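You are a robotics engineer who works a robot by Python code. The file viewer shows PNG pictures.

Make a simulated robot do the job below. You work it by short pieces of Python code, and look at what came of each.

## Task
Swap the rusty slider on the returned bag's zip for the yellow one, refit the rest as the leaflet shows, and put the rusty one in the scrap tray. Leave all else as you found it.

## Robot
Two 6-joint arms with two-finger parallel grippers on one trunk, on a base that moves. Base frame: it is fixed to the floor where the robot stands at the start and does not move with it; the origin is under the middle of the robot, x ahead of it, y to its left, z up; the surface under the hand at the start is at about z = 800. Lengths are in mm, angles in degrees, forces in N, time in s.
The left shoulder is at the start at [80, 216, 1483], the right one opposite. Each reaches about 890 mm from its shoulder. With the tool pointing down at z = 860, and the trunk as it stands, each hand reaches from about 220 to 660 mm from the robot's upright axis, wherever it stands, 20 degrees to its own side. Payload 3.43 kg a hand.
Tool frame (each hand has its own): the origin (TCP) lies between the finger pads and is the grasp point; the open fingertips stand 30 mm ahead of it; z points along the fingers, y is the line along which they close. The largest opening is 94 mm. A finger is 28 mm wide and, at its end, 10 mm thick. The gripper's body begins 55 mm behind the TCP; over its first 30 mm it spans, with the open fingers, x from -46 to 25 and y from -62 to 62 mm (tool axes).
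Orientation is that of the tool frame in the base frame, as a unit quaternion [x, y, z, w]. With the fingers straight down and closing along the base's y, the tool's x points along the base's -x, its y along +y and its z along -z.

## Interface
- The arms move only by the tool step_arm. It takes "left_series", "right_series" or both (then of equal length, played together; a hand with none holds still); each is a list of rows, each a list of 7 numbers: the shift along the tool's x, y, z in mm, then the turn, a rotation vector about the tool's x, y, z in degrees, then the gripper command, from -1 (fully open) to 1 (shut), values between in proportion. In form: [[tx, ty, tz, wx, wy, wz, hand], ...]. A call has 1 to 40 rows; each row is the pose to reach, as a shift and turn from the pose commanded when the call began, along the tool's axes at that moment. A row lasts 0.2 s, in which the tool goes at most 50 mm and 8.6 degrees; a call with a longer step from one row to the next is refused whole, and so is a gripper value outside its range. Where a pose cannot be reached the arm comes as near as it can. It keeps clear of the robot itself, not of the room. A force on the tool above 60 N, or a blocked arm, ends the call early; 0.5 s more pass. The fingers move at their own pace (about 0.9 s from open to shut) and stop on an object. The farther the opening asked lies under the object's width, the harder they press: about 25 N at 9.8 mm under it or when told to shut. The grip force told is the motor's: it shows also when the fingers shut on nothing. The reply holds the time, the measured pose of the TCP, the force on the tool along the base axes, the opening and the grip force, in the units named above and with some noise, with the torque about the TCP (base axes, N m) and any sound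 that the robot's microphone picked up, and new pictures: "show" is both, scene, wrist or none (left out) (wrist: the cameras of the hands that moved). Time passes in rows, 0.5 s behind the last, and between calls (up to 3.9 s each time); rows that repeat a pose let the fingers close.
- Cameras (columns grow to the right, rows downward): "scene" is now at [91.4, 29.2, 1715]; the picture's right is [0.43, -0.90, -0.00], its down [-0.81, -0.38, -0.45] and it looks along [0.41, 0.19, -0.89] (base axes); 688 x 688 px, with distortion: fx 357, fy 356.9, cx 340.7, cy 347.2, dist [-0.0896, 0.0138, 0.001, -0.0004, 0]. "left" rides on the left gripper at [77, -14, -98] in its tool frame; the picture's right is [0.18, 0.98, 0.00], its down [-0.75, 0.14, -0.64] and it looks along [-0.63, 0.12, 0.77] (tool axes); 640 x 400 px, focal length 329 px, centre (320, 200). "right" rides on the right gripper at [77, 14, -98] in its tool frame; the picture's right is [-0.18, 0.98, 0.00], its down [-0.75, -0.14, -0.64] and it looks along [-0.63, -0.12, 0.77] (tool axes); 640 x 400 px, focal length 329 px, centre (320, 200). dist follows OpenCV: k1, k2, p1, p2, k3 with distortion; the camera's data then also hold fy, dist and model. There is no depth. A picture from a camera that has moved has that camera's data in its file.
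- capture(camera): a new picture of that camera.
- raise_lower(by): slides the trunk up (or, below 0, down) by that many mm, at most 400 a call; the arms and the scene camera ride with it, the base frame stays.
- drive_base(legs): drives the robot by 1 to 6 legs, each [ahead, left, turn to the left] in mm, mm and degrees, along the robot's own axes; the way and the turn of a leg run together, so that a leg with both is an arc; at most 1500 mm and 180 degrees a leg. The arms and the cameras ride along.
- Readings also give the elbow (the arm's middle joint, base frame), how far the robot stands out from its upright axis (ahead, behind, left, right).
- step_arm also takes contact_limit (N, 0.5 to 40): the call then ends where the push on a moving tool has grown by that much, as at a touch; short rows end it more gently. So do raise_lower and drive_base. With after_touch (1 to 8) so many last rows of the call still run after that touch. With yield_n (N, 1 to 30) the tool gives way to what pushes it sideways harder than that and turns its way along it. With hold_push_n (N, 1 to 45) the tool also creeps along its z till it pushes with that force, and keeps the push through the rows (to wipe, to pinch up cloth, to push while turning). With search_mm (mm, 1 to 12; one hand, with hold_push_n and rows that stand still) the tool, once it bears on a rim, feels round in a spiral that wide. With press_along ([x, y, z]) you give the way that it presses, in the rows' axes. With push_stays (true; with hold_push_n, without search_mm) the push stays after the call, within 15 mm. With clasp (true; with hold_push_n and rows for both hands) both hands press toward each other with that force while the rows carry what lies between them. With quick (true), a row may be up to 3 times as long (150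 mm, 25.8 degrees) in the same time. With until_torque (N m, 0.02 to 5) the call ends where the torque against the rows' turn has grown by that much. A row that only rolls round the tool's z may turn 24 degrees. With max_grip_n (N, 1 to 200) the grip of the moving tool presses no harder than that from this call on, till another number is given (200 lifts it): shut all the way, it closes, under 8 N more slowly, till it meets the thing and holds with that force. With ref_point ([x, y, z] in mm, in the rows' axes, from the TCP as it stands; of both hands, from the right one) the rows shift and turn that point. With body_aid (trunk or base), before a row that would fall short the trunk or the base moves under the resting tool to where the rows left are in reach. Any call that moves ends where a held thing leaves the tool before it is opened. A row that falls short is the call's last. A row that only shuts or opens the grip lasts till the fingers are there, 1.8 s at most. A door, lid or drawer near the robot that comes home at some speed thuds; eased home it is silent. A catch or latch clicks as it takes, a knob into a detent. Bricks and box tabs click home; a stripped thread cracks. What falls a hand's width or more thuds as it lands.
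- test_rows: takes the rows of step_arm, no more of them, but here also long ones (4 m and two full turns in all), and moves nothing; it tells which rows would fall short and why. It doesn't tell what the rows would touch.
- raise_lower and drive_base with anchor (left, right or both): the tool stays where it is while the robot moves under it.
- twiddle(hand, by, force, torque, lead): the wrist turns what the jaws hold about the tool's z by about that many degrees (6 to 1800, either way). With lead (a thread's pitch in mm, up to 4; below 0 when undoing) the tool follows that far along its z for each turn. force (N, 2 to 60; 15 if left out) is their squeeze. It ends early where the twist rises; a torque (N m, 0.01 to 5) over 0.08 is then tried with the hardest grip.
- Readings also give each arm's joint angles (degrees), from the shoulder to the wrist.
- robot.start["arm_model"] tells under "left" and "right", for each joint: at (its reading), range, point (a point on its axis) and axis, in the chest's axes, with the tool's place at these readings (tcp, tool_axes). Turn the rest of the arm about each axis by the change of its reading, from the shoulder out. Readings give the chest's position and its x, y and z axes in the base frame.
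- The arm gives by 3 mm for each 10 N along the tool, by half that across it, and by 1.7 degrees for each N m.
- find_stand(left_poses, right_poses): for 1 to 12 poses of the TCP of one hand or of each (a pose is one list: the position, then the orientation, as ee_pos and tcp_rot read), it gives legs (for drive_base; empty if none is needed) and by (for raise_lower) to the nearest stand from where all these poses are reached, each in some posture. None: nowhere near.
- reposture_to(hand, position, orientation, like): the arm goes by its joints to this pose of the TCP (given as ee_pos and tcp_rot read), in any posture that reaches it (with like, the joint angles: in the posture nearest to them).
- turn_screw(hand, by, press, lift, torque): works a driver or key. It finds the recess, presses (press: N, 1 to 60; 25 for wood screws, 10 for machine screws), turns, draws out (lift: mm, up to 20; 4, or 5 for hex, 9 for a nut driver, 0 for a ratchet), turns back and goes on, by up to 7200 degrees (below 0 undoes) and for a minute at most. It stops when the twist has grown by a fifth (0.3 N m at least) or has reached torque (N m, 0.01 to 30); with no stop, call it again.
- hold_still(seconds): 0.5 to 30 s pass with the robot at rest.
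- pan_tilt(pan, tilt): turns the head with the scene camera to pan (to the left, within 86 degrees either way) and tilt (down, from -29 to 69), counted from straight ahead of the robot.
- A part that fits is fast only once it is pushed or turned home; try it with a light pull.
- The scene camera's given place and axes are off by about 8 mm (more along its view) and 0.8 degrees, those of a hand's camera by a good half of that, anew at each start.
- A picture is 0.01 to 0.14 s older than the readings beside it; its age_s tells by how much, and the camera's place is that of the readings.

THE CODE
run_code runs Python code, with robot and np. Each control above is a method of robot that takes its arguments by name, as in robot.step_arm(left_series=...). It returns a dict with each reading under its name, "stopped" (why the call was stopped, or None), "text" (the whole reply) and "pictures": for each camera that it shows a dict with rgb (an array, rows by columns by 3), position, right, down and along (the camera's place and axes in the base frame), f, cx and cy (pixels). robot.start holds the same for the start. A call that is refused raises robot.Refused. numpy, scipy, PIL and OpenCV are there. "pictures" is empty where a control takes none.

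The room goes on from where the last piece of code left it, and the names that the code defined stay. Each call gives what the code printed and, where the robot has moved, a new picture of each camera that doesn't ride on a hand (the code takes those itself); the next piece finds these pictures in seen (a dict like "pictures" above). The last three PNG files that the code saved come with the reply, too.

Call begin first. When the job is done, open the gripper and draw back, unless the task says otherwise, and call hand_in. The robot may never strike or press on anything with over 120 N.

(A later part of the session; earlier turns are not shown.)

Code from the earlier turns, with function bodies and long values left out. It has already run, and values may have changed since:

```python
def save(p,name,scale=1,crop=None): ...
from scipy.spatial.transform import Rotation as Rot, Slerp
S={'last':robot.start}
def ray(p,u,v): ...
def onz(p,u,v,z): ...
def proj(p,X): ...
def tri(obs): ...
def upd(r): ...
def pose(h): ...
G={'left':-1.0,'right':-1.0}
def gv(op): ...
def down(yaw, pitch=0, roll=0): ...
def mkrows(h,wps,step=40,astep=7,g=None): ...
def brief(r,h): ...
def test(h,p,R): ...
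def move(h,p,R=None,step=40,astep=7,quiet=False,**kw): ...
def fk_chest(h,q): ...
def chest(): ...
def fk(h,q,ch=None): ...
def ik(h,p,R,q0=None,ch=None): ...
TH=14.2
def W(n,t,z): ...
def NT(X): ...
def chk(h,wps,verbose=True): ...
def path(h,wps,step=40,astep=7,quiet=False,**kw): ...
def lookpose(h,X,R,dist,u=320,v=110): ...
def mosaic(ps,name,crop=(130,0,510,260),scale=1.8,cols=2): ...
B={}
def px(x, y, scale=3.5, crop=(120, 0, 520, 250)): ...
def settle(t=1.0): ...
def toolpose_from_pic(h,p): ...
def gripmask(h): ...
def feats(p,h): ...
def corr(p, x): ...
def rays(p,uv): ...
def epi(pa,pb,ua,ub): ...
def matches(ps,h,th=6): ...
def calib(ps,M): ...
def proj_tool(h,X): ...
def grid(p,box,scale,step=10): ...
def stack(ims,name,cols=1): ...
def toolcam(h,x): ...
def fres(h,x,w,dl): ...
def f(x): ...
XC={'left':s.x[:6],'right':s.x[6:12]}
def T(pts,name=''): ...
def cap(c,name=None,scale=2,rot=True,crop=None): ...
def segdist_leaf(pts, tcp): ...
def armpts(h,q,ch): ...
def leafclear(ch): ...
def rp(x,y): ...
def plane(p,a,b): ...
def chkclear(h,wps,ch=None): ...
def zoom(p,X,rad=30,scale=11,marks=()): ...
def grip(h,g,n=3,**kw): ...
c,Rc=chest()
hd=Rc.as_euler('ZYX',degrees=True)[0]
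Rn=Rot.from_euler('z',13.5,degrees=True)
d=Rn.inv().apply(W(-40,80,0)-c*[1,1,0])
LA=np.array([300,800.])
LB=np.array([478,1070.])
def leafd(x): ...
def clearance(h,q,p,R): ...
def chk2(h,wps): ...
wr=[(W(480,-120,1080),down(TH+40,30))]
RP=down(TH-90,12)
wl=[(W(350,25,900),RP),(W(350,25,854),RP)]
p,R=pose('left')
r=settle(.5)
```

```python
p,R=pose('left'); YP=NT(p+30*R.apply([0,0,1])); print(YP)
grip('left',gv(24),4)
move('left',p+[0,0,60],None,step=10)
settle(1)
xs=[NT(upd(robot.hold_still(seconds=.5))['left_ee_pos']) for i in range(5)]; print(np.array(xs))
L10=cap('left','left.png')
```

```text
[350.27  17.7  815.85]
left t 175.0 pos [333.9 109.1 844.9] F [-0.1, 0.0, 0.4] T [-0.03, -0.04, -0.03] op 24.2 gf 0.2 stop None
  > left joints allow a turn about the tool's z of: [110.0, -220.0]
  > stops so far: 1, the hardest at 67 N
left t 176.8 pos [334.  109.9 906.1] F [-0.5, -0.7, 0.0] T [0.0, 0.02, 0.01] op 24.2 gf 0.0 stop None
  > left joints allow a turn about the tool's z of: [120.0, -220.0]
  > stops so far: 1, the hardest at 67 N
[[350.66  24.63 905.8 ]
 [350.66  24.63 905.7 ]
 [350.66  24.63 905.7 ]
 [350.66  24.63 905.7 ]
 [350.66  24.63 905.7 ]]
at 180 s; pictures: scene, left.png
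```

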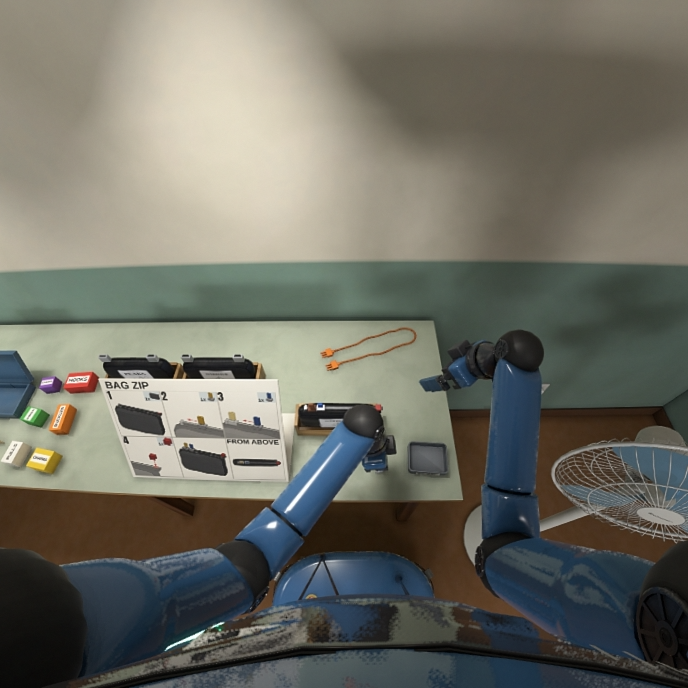

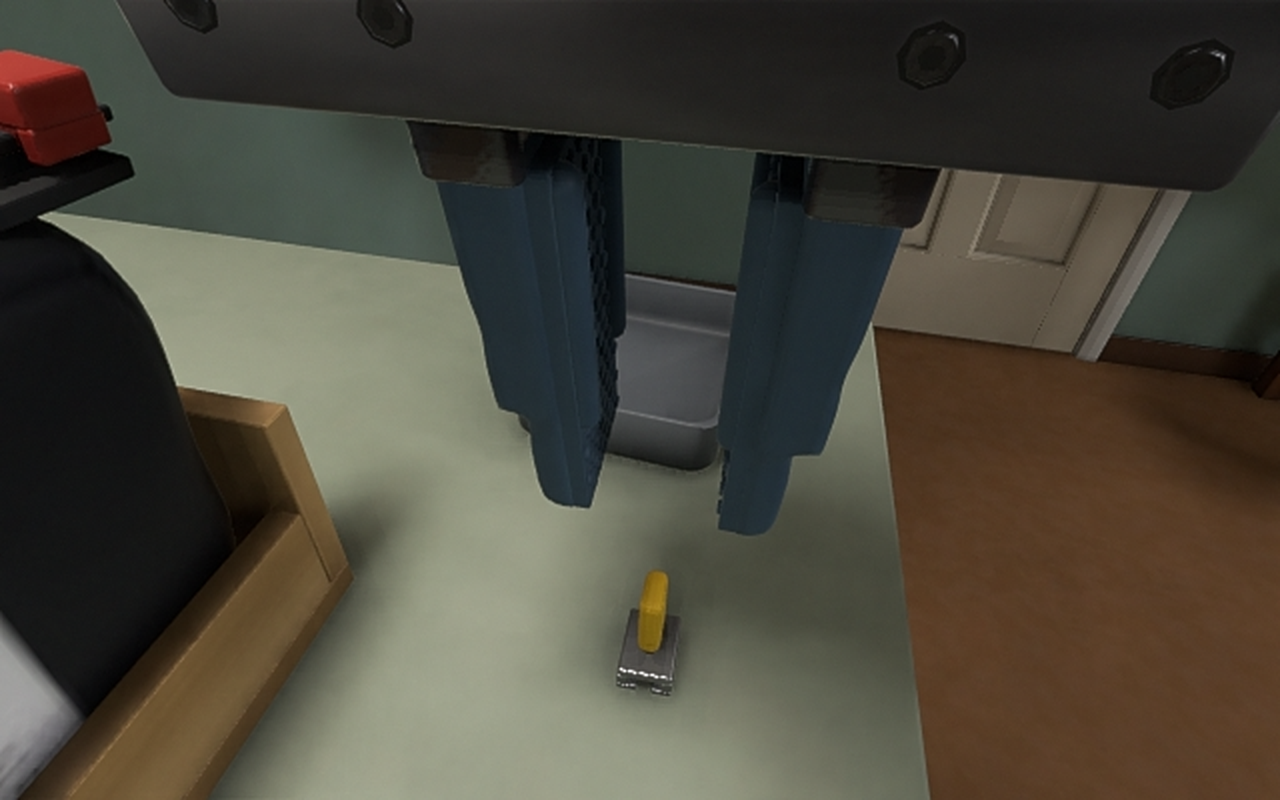

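```python
RH=down(TH-91,0)
G['left']=gv(70)
wl=[(W(360,40,1000),RP),(W(400,90,1030),down(TH-91,4)),(W(470,100,1030),RH)]
if chk2('left',wl): path('left',wl,step=25)
wr=[(W(470,-90,1020),down(TH+80,30)),(W(470,-75,960),down(TH+97,42))]
if chk2('right',wr): path('right',wr,step=25)
settle(1)
B['h1']=cap('right','a.png',scale=3.5,crop=(120,0,520,250)); L11=cap('left','left.png')
```

```text
left ik 0 qend [ -25.8    20.04    0.     87.17    0.01 -107.21  -65.18] leaf clearance arm/hand [133  56] at [9 9] of 10
left t 182.9 pos [ 430.1  212.8 1032.4] F [-0.1, 0.6, -0.7] T [-0.04, 0.01, -0.02] op 69.9 gf 0.0 stop None
  > left joints allow a turn about the tool's z of: [100.0, -230.0]
  > stops so far: 1, the hardest at 67 N
right ik 0 qend [  10.99   16.09    0.     70.82   40.2   -99.58 -105.59] leaf clearance arm/hand [381 284] at [9 8] of 11
right t 185.2 pos [474.   43.3 959.2] F [0.5, 0.4, -0.3] T [0.04, 0.06, 0.02] op 93.8 gf 0.1 stop None
  > right joints allow a turn about the tool's z of: [270.0, -60.0]
  > stops so far: 1, the hardest at 67 N
at 186 s; pictures: scene, a.png, left.png
```

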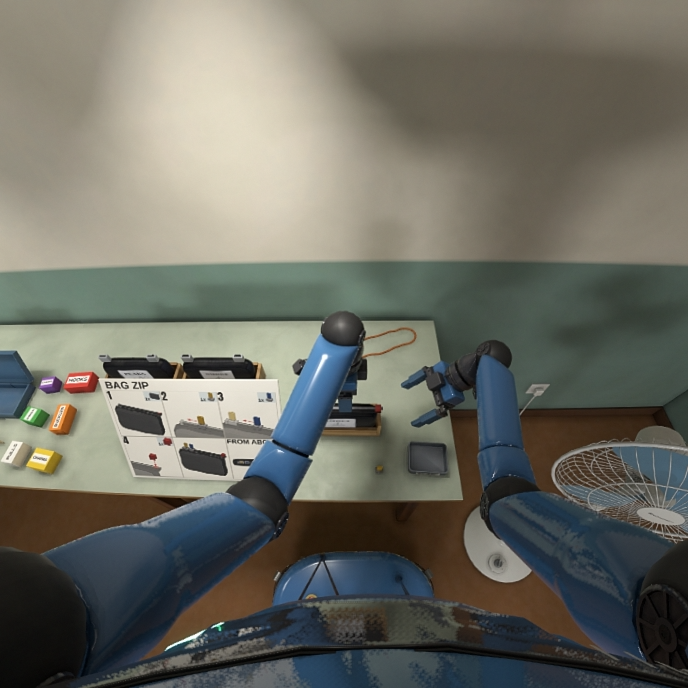

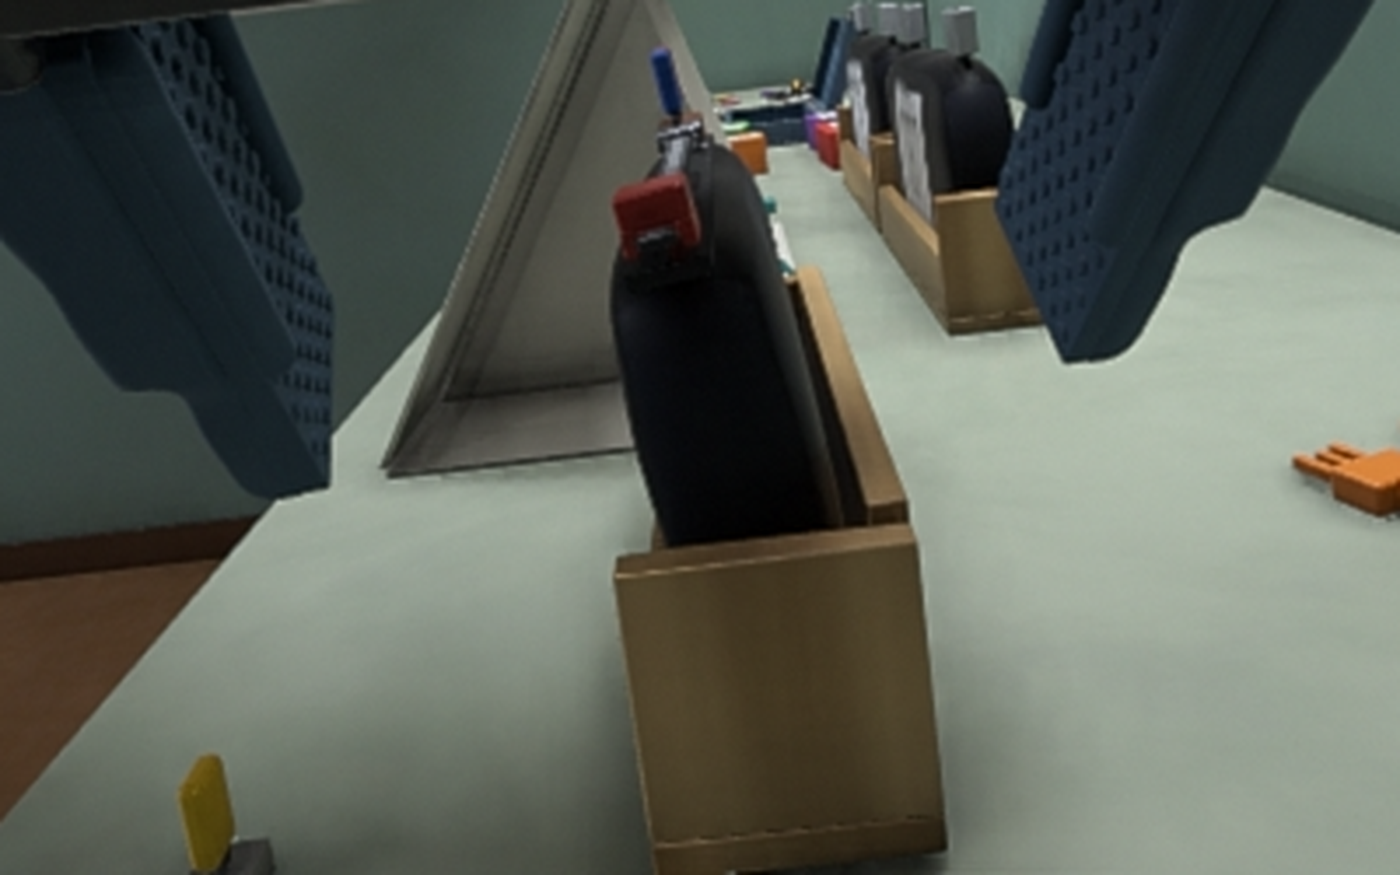

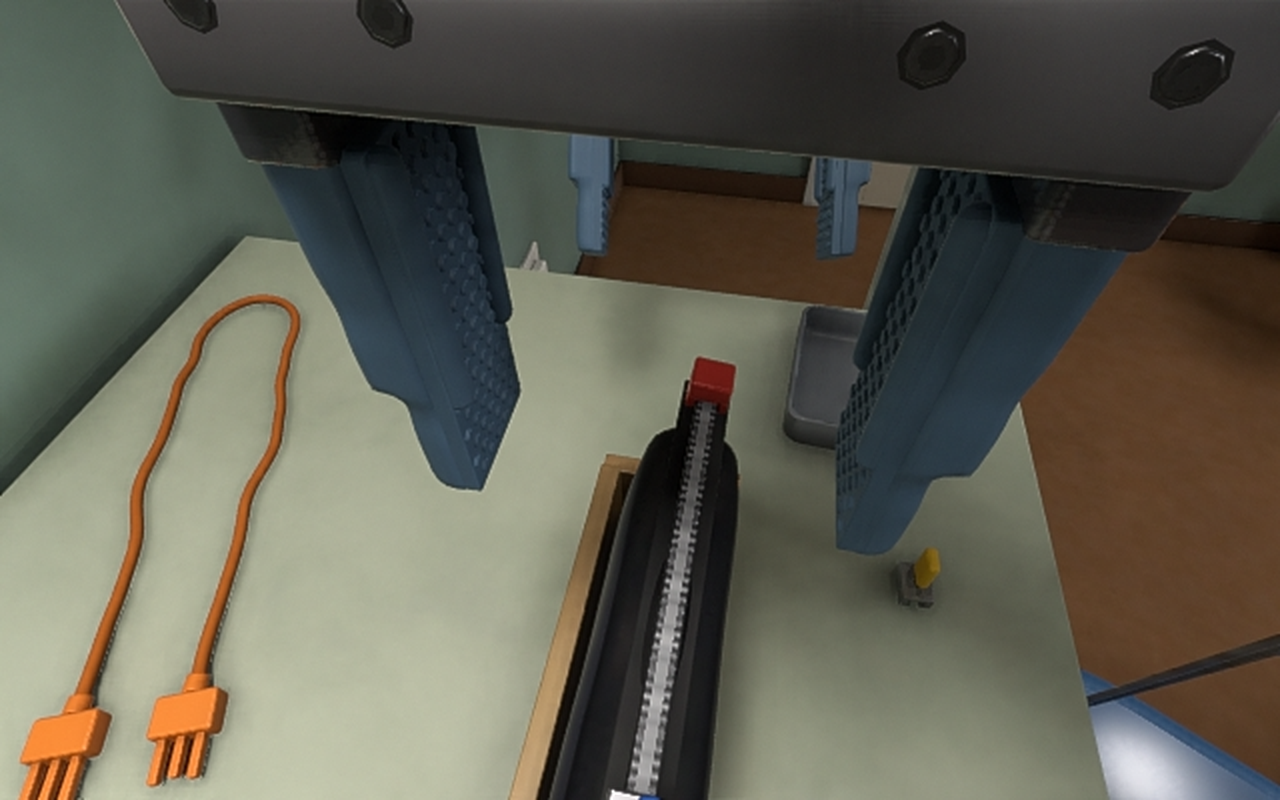

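```python
def rq(x,y): a,b=px(x,y); return a+.5,b+.5
for k in ['mid','red','m2','r2','e1','e2']:
    if 'cal' not in B[k]: B[k]=corr(B[k],XC['right']); B[k]['cal']=1
def TT(obs,name=''):
    X,e=tri(obs); print(name,NT(X),e); return NT(X)
print('rail L11',[NT(onz(L11,*rp(*a),936)) for a in [(706,407),(680,580),(647,785)]])
print('rack back outer edge',[NT(onz(L11,*rp(*a),868)) for a in [(607,456),(510,798)]])
print('bag sides',[NT(onz(L11,*rp(*a),z)) for a,z in [((714,720),905),((578,700),880)]])
TT([(L11,*rp(735,366)),(B['h1'],*rq(614,196)),(B['e2'],*rq(624,198))],'red top front right')
TT([(L11,*rp(696,358)),(B['h1'],*rq(688,180)),(B['e2'],*rq(716,180))],'red top back right')
TT([(B['m2'],*rq(357,548)),(B['h1'],*rq(661,52))],'blue top')
for nm,a in dict(rust=(248,553),blue=(357,548)).items(): print(nm,NT(onz(B['m2'],*rq(*a),964)))
print('grey stop',NT(onz(B['m2'],*rq(212,620),941)))
print('blue before',NT(onz(B['mid'],*rq(355,358),964)), 'rail before',[NT(onz(B['mid'],*rq(*a),936)) for a in [(420,456),(990,436)]])
print('rack FL',TT([(B['mid'],*rq(70,780)),(B['m2'],*rq(124,868))]),NT(onz(B['mid'],*rq(70,780),868)),NT(onz(B['mid'],*rq(1080,743),868)))
```

```text
rail L11 [array([462.54,  27.52, 936.  ]), array([463.59,  93.92, 936.  ]), array([464.94, 147.15, 936.  ])]
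rack back outer edge [array([505.55,   7.13, 868.  ]), array([510.35, 146.4 , 868.  ])]
bag sides [array([448.66, 121.87, 905.  ]), array([493.43, 116.34, 880.  ])]
red top front right [454.34  13.28 943.84] [array([0.4, 0.2]), array([ 0.9, -0.9]), array([-0.6,  0.9])]
red top back right [469.2   13.07 945.45] [array([1.4, 0.3]), array([ 0.6, -0.6]), array([0.9, 0.4])]
blue top [464.51 161.13 964.12] [array([-0. , -0.8]), array([-0.4,  0.4])]
rust [465.42 183.12 964.  ]
blue [465.27 161.32 964.  ]
grey stop [466.28 197.27 941.  ]
blue before [479.44 155.82 964.  ] rail before [array([478.5 , 148.04, 936.  ]), array([475.42,  29.74, 936.  ])]
 [450.82 234.3  867.23] [array([ 0.7, -0.4]), array([-0.7,  0.4])]
rack FL [450.82 234.3  867.23] [450.71 233.39 868.  ] [445.87   9.53 868.  ]
at 186 s; pictures: none, as the robot has not moved
```

```python
RA=12.95
RH=down(RA-90,0)
G['left']=gv(76)
wl=[(W(473,108,1000),RH)]
if chk2('left',wl): path('left',wl,step=20)
wl=[(W(473,108,920),RH)]
if chk2('left',wl): path('left',wl,step=10,contact_limit=4)
settle(.7)
B['h2']=cap('right','a.png',scale=3.5,crop=(120,20,520,270)); L12=cap('left','left.png')
```

```text
left ik 0 qend [ -24.77   19.21    0.     82.99    0.01 -102.2   -66.46] leaf clearance arm/hand [113  29] at [1 1] of 2
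left t 187.2 pos [ 433.5  220.1 1000.3] F [0.3, 0.3, -0.1] T [0.0, -0.02, -0.01] op 75.7 gf 0.2 stop None
  > left joints allow a turn about the tool's z of: [100.0, -230.0]
  > stops so far: 1, the hardest at 67 N
left ik 0 qend [-24.76  19.69   0.    67.87   0.02 -87.57 -66.48] leaf clearance arm/hand [74 14] at [3 2] of 4
left t 190.8 pos [430.  220.1 918.5] F [0.0, 0.2, 0.4] T [0.01, 0.02, -0.01] op 75.7 gf 0.0 stop None
  > left joints allow a turn about the tool's z of: [100.0, -230.0]
  > stops so far: 1, the hardest at 67 N
at 192 s; pictures: scene, a.png, left.png
```

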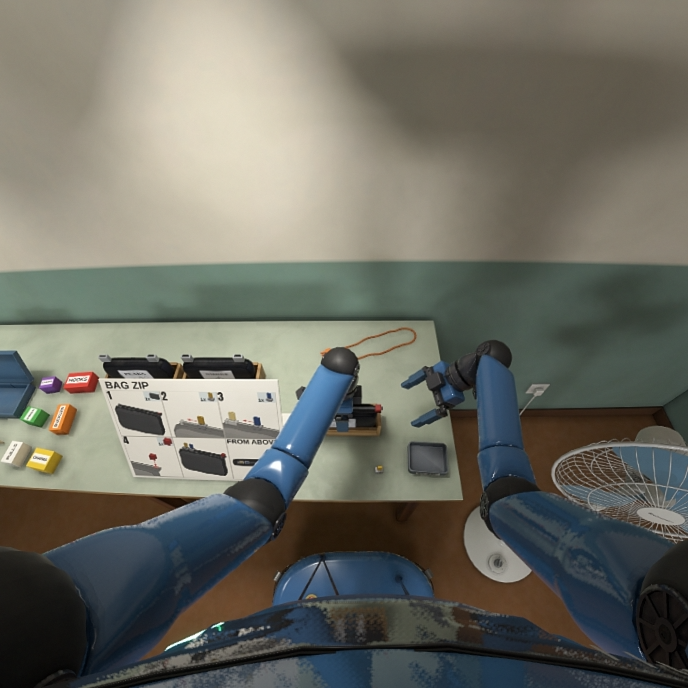

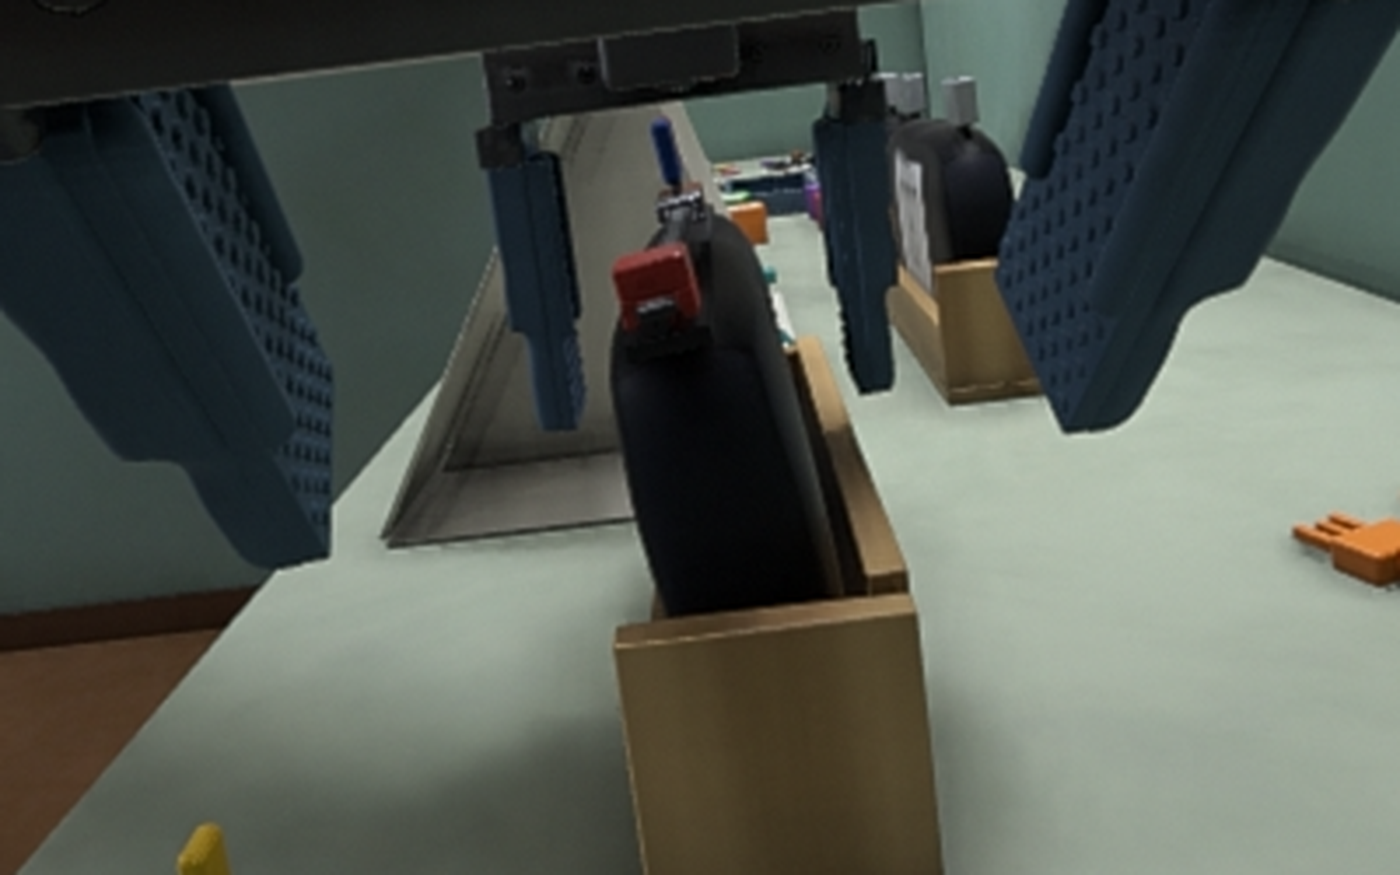

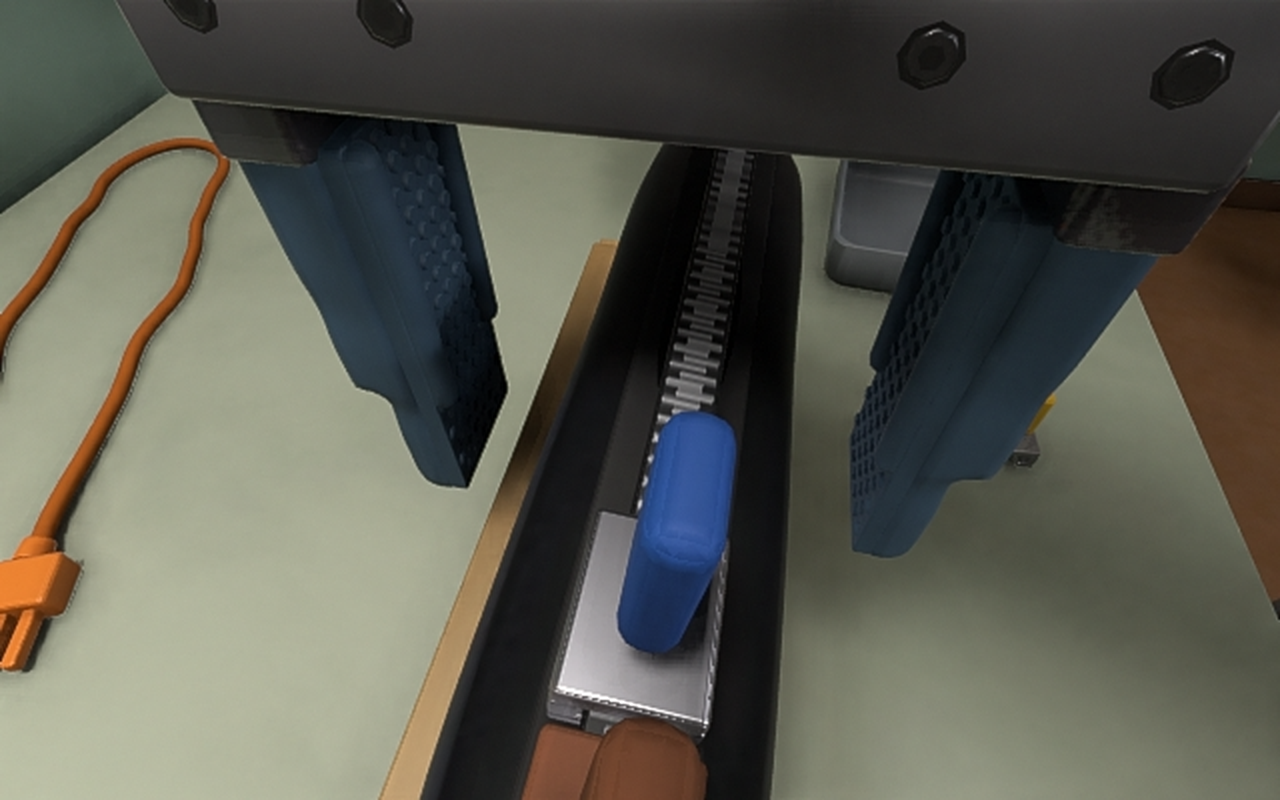

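```python
CMD={}
def meas(h):
    r=S['last']; return np.array(r[h+'_ee_pos'],float),Rot.from_quat(r[h+'_tcp_rot'])
def pose(h): return CMD[h] if h in CMD else meas(h)
def send(h,rows,quiet=False,**kw):
    p0,R0=pose(h)
    r=upd(robot.step_arm(**{h+'_series':rows},**kw))
    if r['stopped'] or 'out of reach' in r['text'] or any(k in kw for k in ('yield_n','hold_push_n')): CMD.pop(h,None)
    else:
        w=rows[-1]; CMD[h]=(p0+R0.apply(w[:3]),R0*Rot.from_rotvec(w[3:6],degrees=True))
    if not quiet or r['stopped']: brief(r,h)
    return r
def brief(r,h):
    p,R=meas(h); s=''
    if h in CMD: s=f" res {NT(p-CMD[h][0])} {NT((R*CMD[h][1].inv()).as_rotvec(degrees=True))}"
    F=r.get(h+'_mean force',r[h+'_force'])
    print(h,'t',r['clock'],'NT',NT(p),s,'F',NT(F),'T',NT(r[h+'_wrist_torque']),'op',r[h+'_opening'],'gf',r[h+'_gripper_force'])
    for l in r['text'].split('\n'):
        if not any(l.startswith(k) for k in ['clock','left_','right_','trunk travel','robot x','stands out','chest','head pan','left joints allow','right joints allow','stops so far: 1, the hardest at 67']): print('  >',l)
def path(h,wps,step=40,astep=7,quiet=False,hold=0,**kw):
    rows=mkrows(h,wps,step,astep); rows+= [rows[-1]]*hold; assert len(rows)<=40,len(rows)
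    return send(h,rows,quiet,**kw)
def move(h,p,R=None,**kw): return path(h,[(p,R)],**kw)
def rel(h,n=0,t=0,z=0,**kw): return move(h,pose(h)[0]+W(n,t,z),None,**kw)
def grip(h,g,n=3,**kw):
    G[h]=g; return send(h,[[0,0,0,0,0,0,g]]*n,**kw)
def trust(h,k=.5):
    p,R=meas(h); pc,Rc=pose(h); CMD[h]=(pc+k*(p-pc),Rc*Rot.from_rotvec(k*(Rc.inv()*R).as_rotvec()))
CMD['left']=(W(471.5,108,919),RH)
move('left',W(478,108,919),RH,step=3,hold=2)
send('left',[[0,0,0,0,0,0,gv(o)] for o in np.linspace(72,46,12)]+[[0,0,0,0,0,0,gv(46)]]*2); G['left']=gv(46)
settle(.5)
B['h3']=cap('right','a.png',scale=3.5,crop=(120,20,520,270)); L12=cap('left','left.png')
```

```text
left t 192.6 NT [477.19 108.46 919.4 ]  res [-0.81  0.46  0.4 ] [ 0.07 -0.09  0.12] F [-0.   -0.12  0.04] T [ 0.   -0.03 -0.03] op 75.7 gf 0.0
left t 196.1 NT [477.77 108.72 919.1 ]  res [-0.23  0.72  0.1 ] [0.   0.   0.12] F [-0.01 -0.01  0.04] T [-0.   -0.01 -0.01] op 46.1 gf 1.1
at 197 s; pictures: scene, a.png, left.png
```

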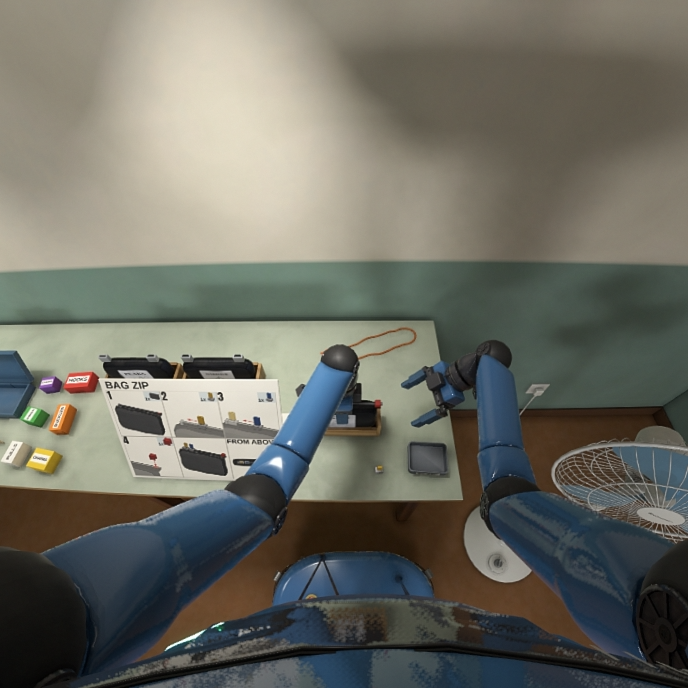

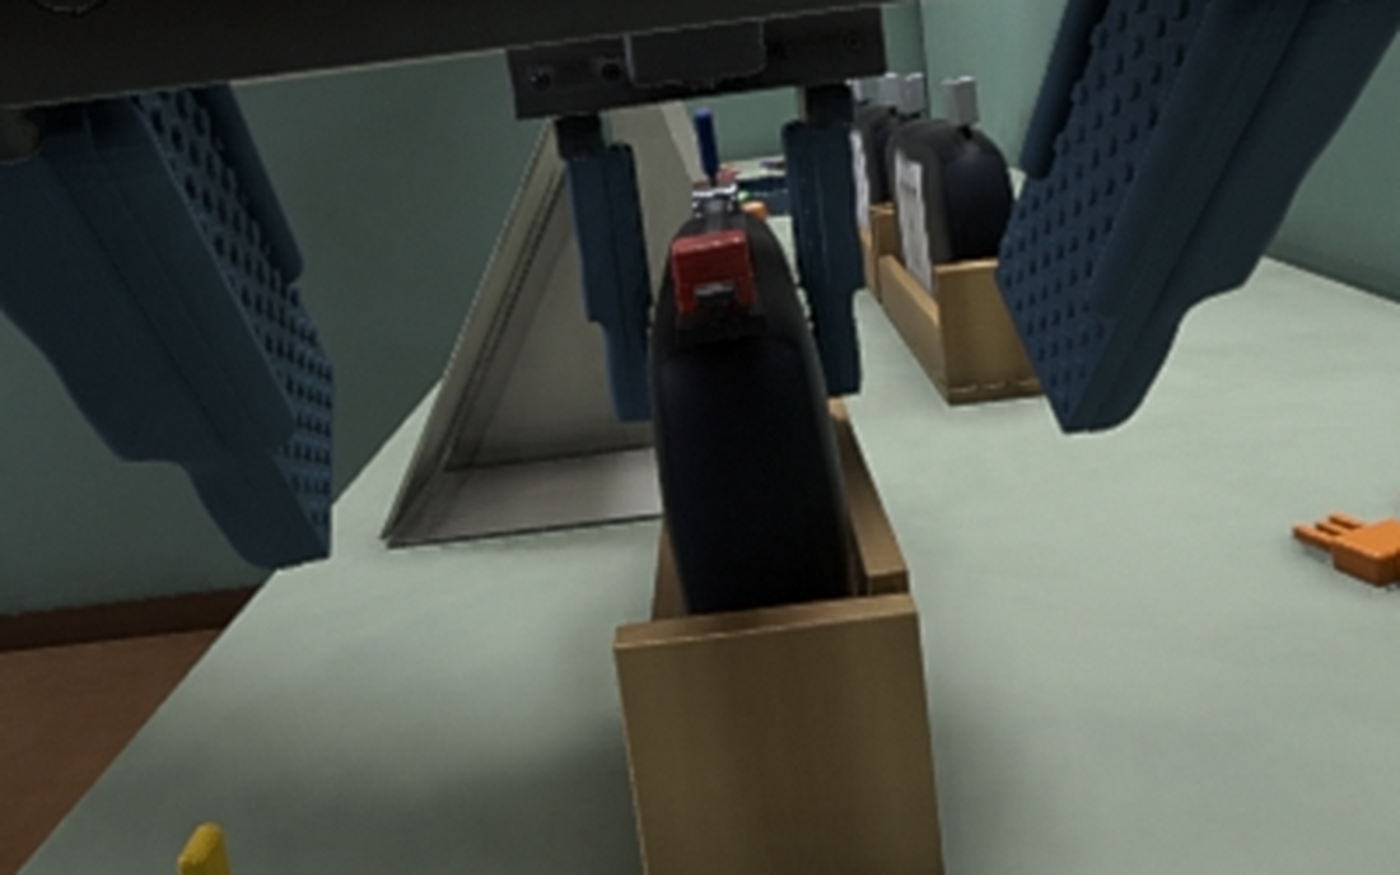

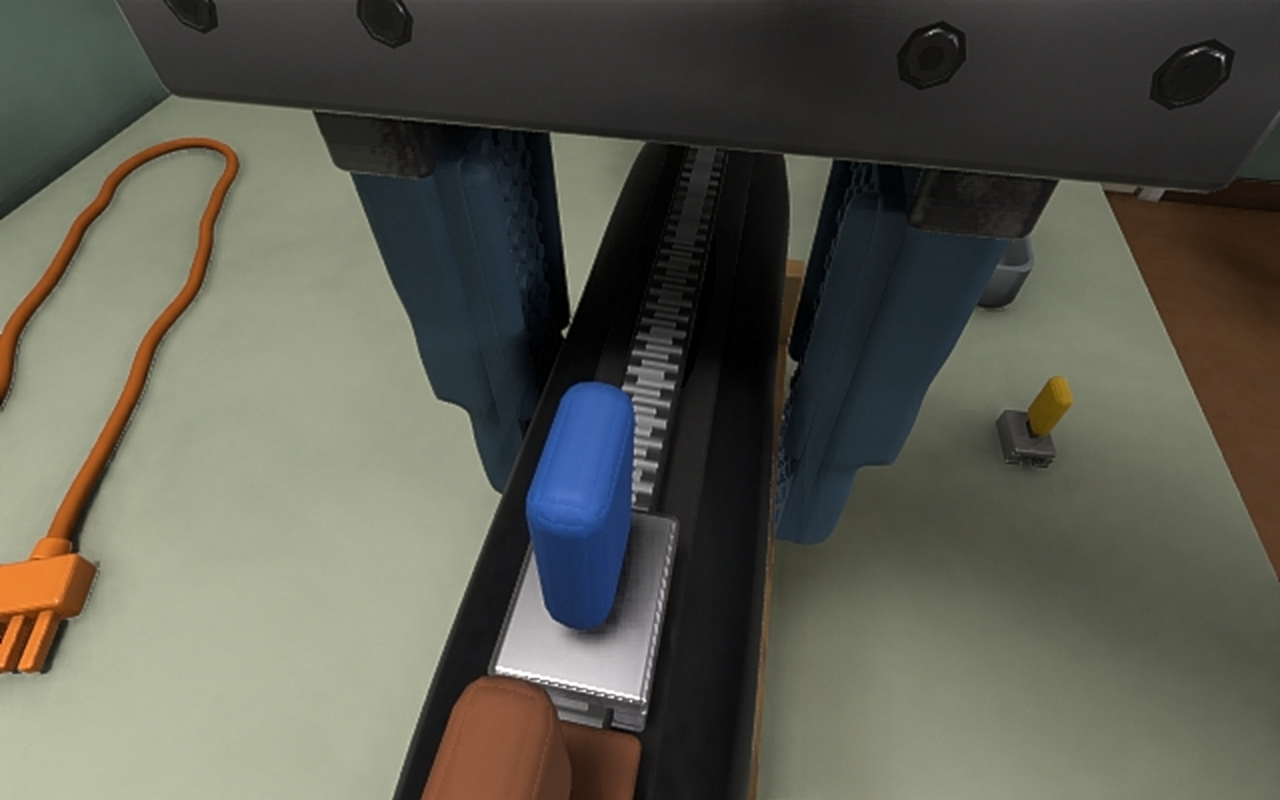

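```python
send('left',[[0,0,0,0,0,0,gv(o)] for o in np.linspace(44,34,6)]+[[0,0,0,0,0,0,gv(34)]]*3,max_grip_n=30); G['left']=gv(34)
grip('left',gv(25),4,max_grip_n=30)
settle(.5)
B['h4']=cap('right','a.png',scale=3.5,crop=(120,20,520,270)); L13=cap('left','left.png')
```

```text
left t 199.0 NT [478.06 108.65 919.  ]  res [0.06 0.65 0.  ] [ 0.    0.   -0.04] F [-0.21  0.14  0.87] T [0.01 0.03 0.02] op 45.0 gf 25.0
left t 200.0 NT [478.06 108.65 919.  ]  res [0.06 0.65 0.  ] [ 0.    0.   -0.04] F [-0.27 -0.06  0.96] T [0.   0.   0.01] op 45.0 gf 24.5
at 201 s; pictures: scene, a.png, left.png
```

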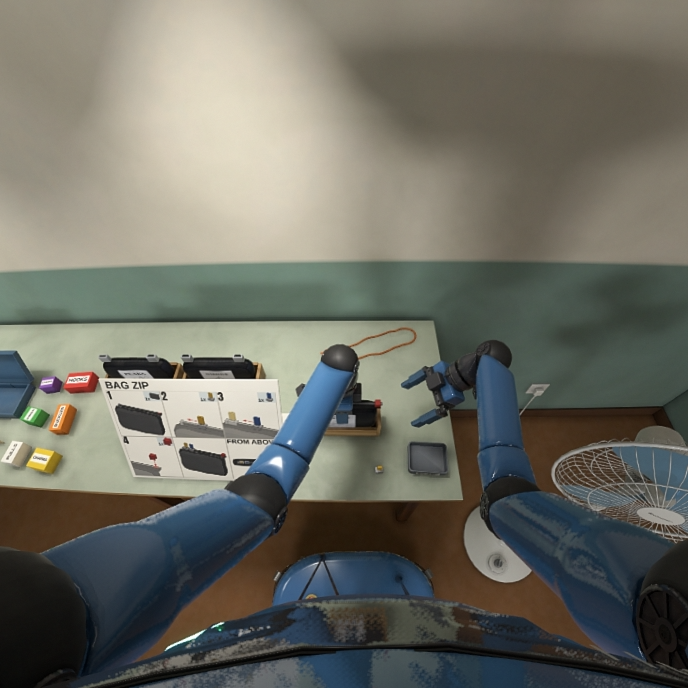

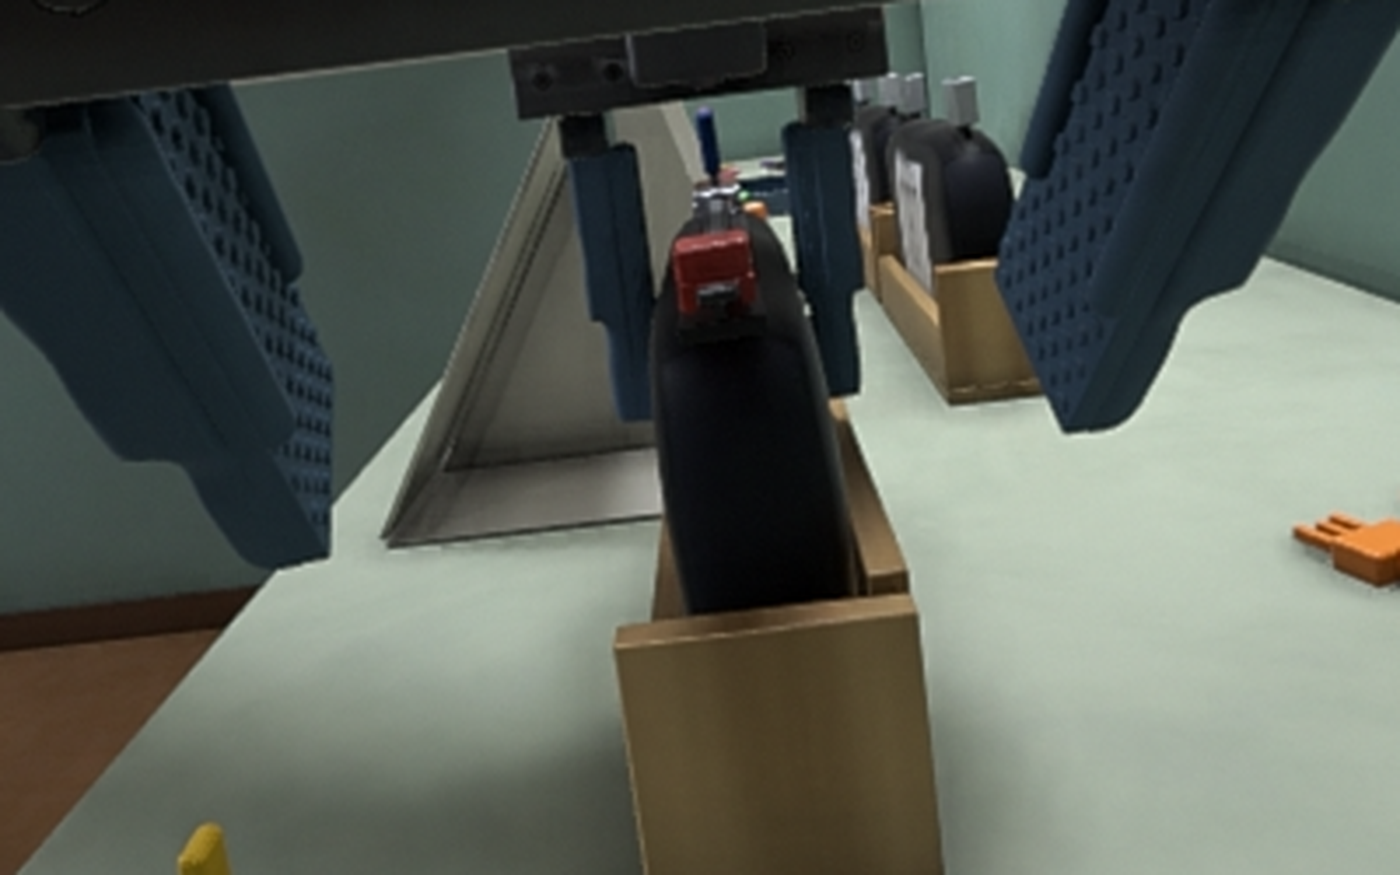

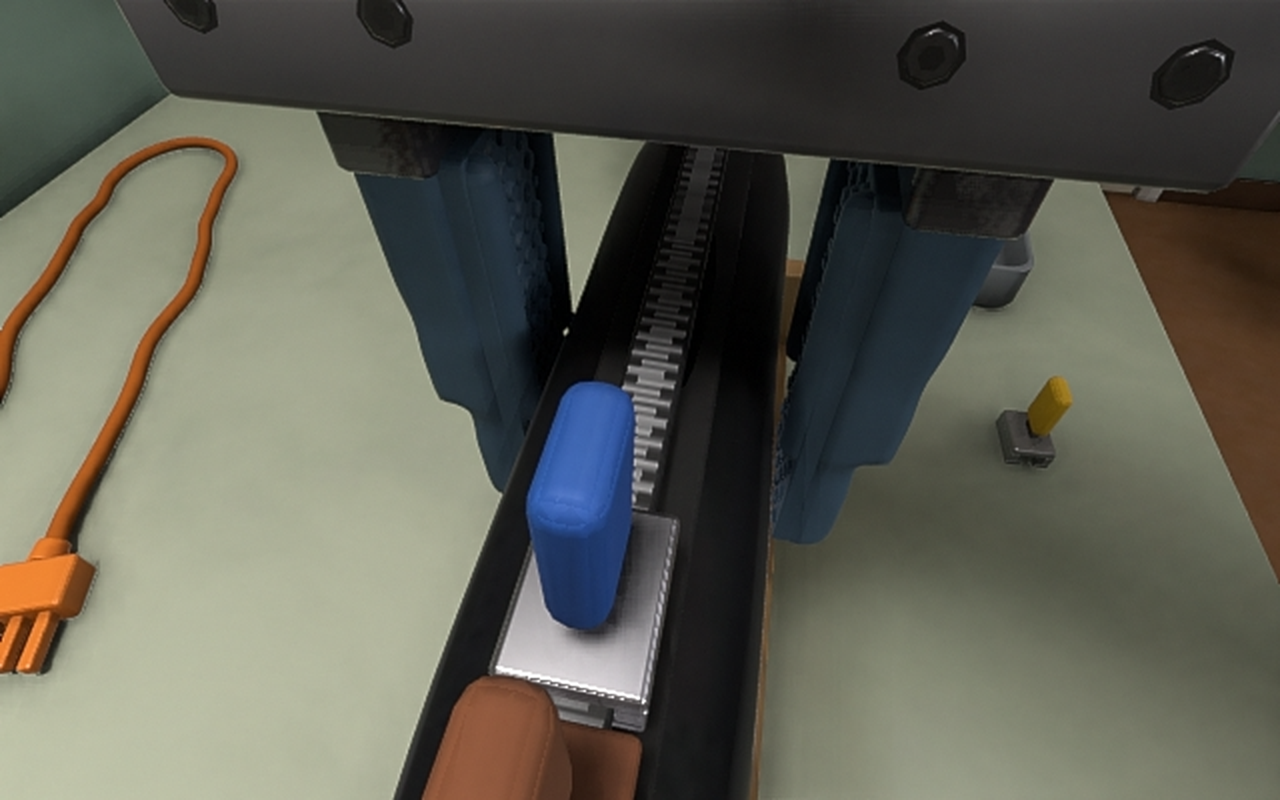

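```python
CMD['right']=meas('right')
V={}
V[0]=B['h4']
wr=[(W(476,-45,975),down(RA+90,25))]
if chk2('right',wr): path('right',wr,step=20); settle(.7); V[1]=cap('right')
wr=[(W(440,-50,990),down(RA+60,25))]
if chk2('right',wr): path('right',wr,step=20); settle(.7); V[2]=cap('right')
wr=[(W(515,-50,990),down(RA+120,20))]
if chk2('right',wr): path('right',wr,step=20); settle(.7); V[3]=cap('right')
RC=W(476,20,938)
stack([zoom(V[k],RC,30,11) for k in V],'a.png',2)
```

```text
right ik 0 qend [  0.84  11.86   0.    85.41  25.17 -96.43 -86.55] leaf clearance arm/hand [320 251] at [3 3] of 4
right t 201.5 NT [476.3  -47.08 976.4 ]  res [ 0.3  -2.08  1.4 ] [-0.02 -0.04  0.01] F [-0.83 -1.23  0.5 ] T [-0.02  0.01  0.02] op 93.8 gf 0.1
right ik 0 qend [ -0.17  -0.58   0.   103.37  21.14 -89.2  -56.33] leaf clearance arm/hand [321 231] at [0 5] of 6
right t 203.6 NT [441.66 -49.04 990.6 ]  res [1.66 0.96 0.6 ] [ 0.01 -0.06 -0.37] F [0.63 0.05 0.  ] T [-0.02 -0.01  0.  ] op 93.8 gf 0.0
right ik 0 qend [  -1.52   24.83    0.     70.09   18.24 -103.71 -114.25] leaf clearance arm/hand [307 235] at [10  0] of 11
right t 206.5 NT [515.64 -49.4  992.1 ]  res [0.64 0.6  2.1 ] [-0.07  0.19 -0.11] F [-0.73 -0.43 -0.2 ] T [ 0.    0.01 -0.02] op 93.8 gf 0.2
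at 207 s; pictures: scene, a.png
```

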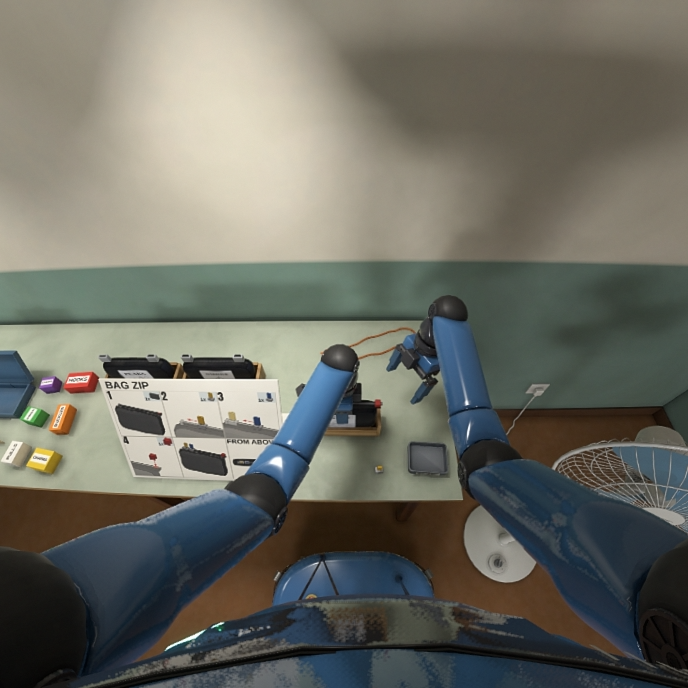

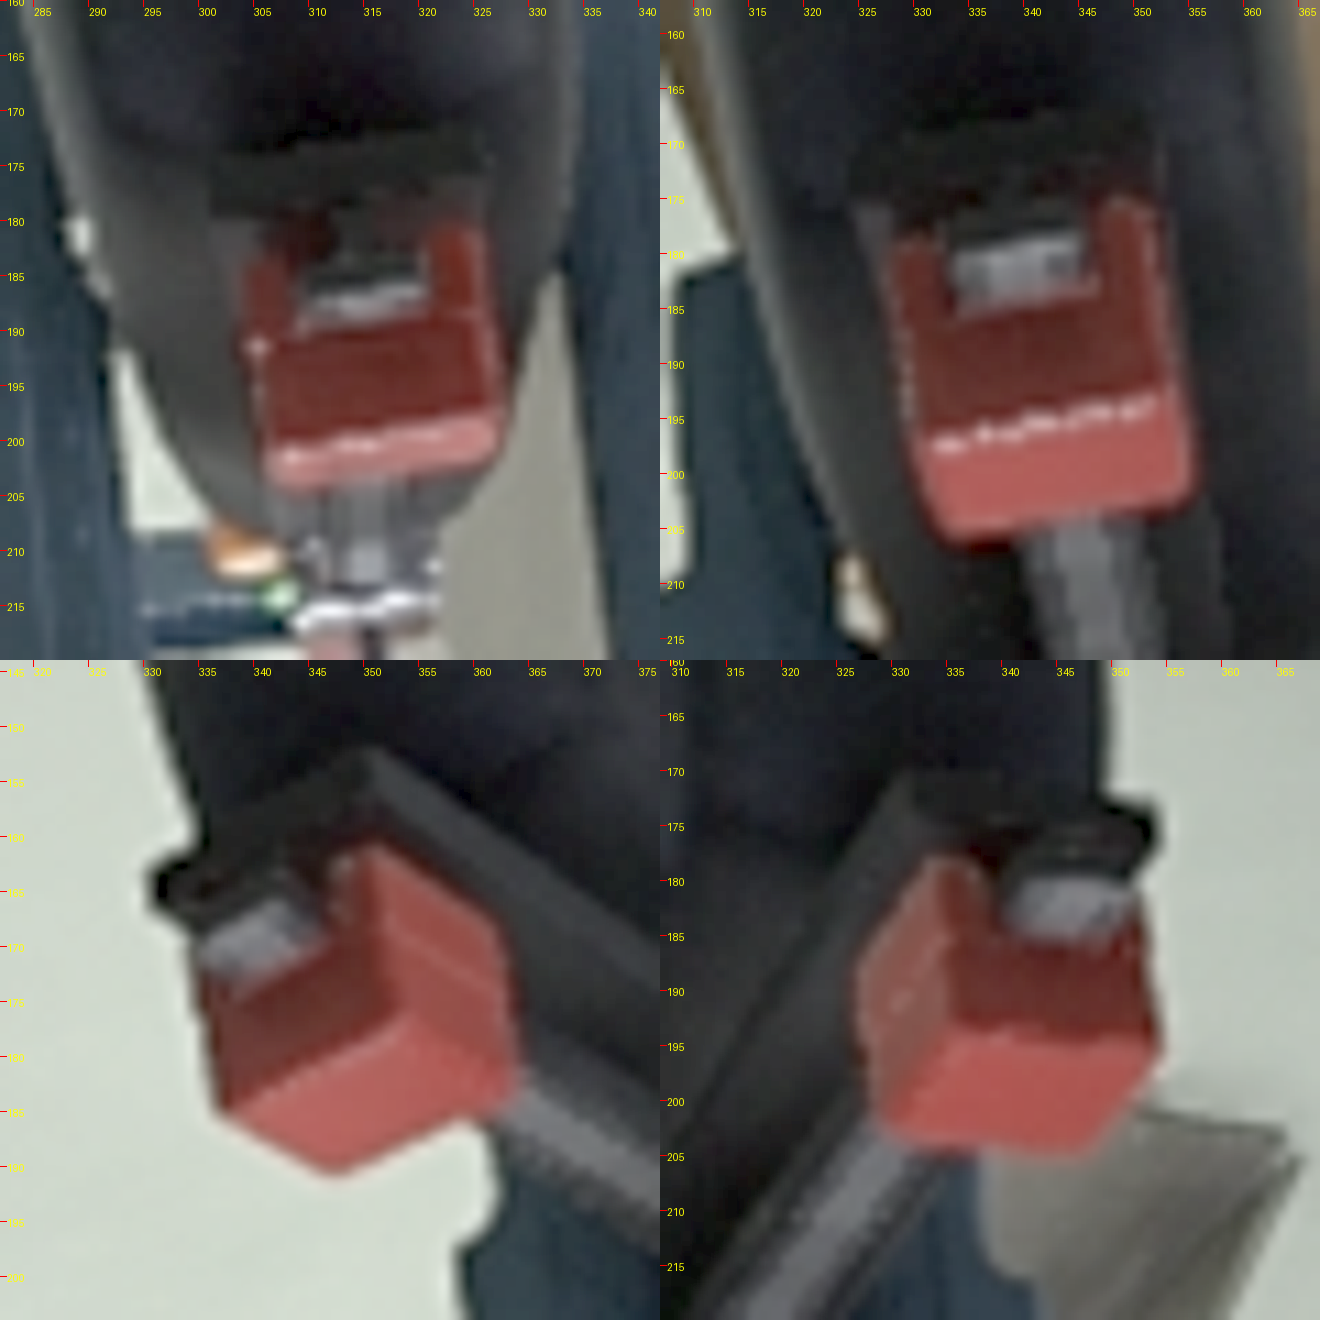

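```python
def TV(d,name): return TT([(V[k],*uv) for k,uv in d.items()],name)
a=TV({0:(305.5,201.5),1:(330.3,197.5),2:(336.3,184.5),3:(335,193.7)},'near back')
b=TV({0:(327.3,197.5),1:(354.3,192.7),2:(353.7,175.7),3:(355,195)},'near front')
c=TV({0:(306.5,205),1:(332.5,207),2:(347.3,191.5),3:(328,204)},'far back')
d=TV({0:(327,202),1:(355.8,202),2:(364.7,183),3:(348,205.5)},'far front')
TV({0:(325.7,179.5),1:(351.7,174),2:(350.5,160)},'bottom front')
TV({1:(327.8,178),3:(333.8,177)},'bottom back')
TV({0:(314.5,186),1:(339.3,178.8),2:(338.5,167.5),3:(346,179.7)},'rail tip')
TV({0:(301,174),1:(324.5,171),3:(330.5,169.5)},'flange')
RT=(a+b+c+d)/4; print(RT)
```

```text
near back [481.56  14.28 946.11] [array([ 0.4, -0.3]), array([-1.8, -1.5]), array([0.4, 0.4]), array([0.7, 1.4])]
near front [466.8   14.05 945.38] [array([-0. ,  0.1]), array([-2. , -1.5]), array([ 0.6, -0.2]), array([0.9, 1.6])]
far back [481.97  27.1  946.77] [array([ 0. , -0.1]), array([-1.3, -1.5]), array([0.4, 0.4]), array([0.7, 1.3])]
far front [466.94  26.49 946.32] [array([ 0.1, -0.3]), array([-1.6, -0.9]), array([0.4, 0.1]), array([0.8, 1.1])]
bottom front [466.38  12.25 933.97] [array([0.2, 1.2]), array([-1.1, -0.6]), array([ 0.7, -0.8])]
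bottom back [481.32  14.86 932.17] [array([-0.6, -1.4]), array([0.2, 1.4])]
rail tip [474.56   9.23 937.32] [array([-0.1,  0. ]), array([-2., -1.]), array([ 0.6, -0.6]), array([0.9, 1.7])]
flange [483.07  14.98 926.45] [array([-0.3, -0.1]), array([-0.7, -1.6]), array([0.5, 1.9])]
[474.32  20.48 946.15]
at 207 s; pictures: none, as the robot has not moved
```

```python
RR=down(RA+90,20); zr=RR.apply([0,0,1])
def tipto(n,t,z,R=RR): return W(n,t,z)-30*R.apply([0,0,1])
def tipnow(h='right',m=False):
    p,R=meas(h) if m else pose(h); return NT(p+30*R.apply([0,0,1]))
CMD['right']=(CMD['right'][0]+W(.5,0,1),CMD['right'][1])
G['right']=gv(30)
wr=[(tipto(474.3,-15,975),RR),(tipto(474.3,12,958),RR)]
if chk2('right',wr): path('right',wr,step=15,hold=3)
trust('right',.3); settle(.5); brief(S['last'],'right')
V[4]=cap('right','a.png',scale=4,crop=(170,60,470,250))
for k in [a,b,c,d]: print(proj(V[4],W(*k)))
stack([zoom(V[4],W(*RT),45,9,[W(*k) for k in (a,b,c,d)])],'b.png')
```

```text
right ik 0 qend [ -7.57  12.4    0.    87.86  19.9  -96.66 -78.23] leaf clearance arm/hand [265 206] at [6 6] of 7
right t 209.5 NT [473.47   3.25 986.6 ]  res [-0.61  1.51  0.41] [ 0.06 -0.25  0.12] F [0.37 0.55 0.1 ] T [ 0.01  0.01 -0.03] op 30.3 gf 0.1
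right t 210.0 NT [473.34   3.18 986.6 ]  res [-0.55  0.99  0.29] [ 0.04 -0.18  0.09] F [-0.17 -0.28  0.25] T [ 0.    0.02 -0.02] op 30.3 gf 0.1
[310.03 140.69]
[339.07 134.3 ]
[314.5  157.35]
[342.26 151.42]
at 210 s; pictures: scene, a.png, b.png
```

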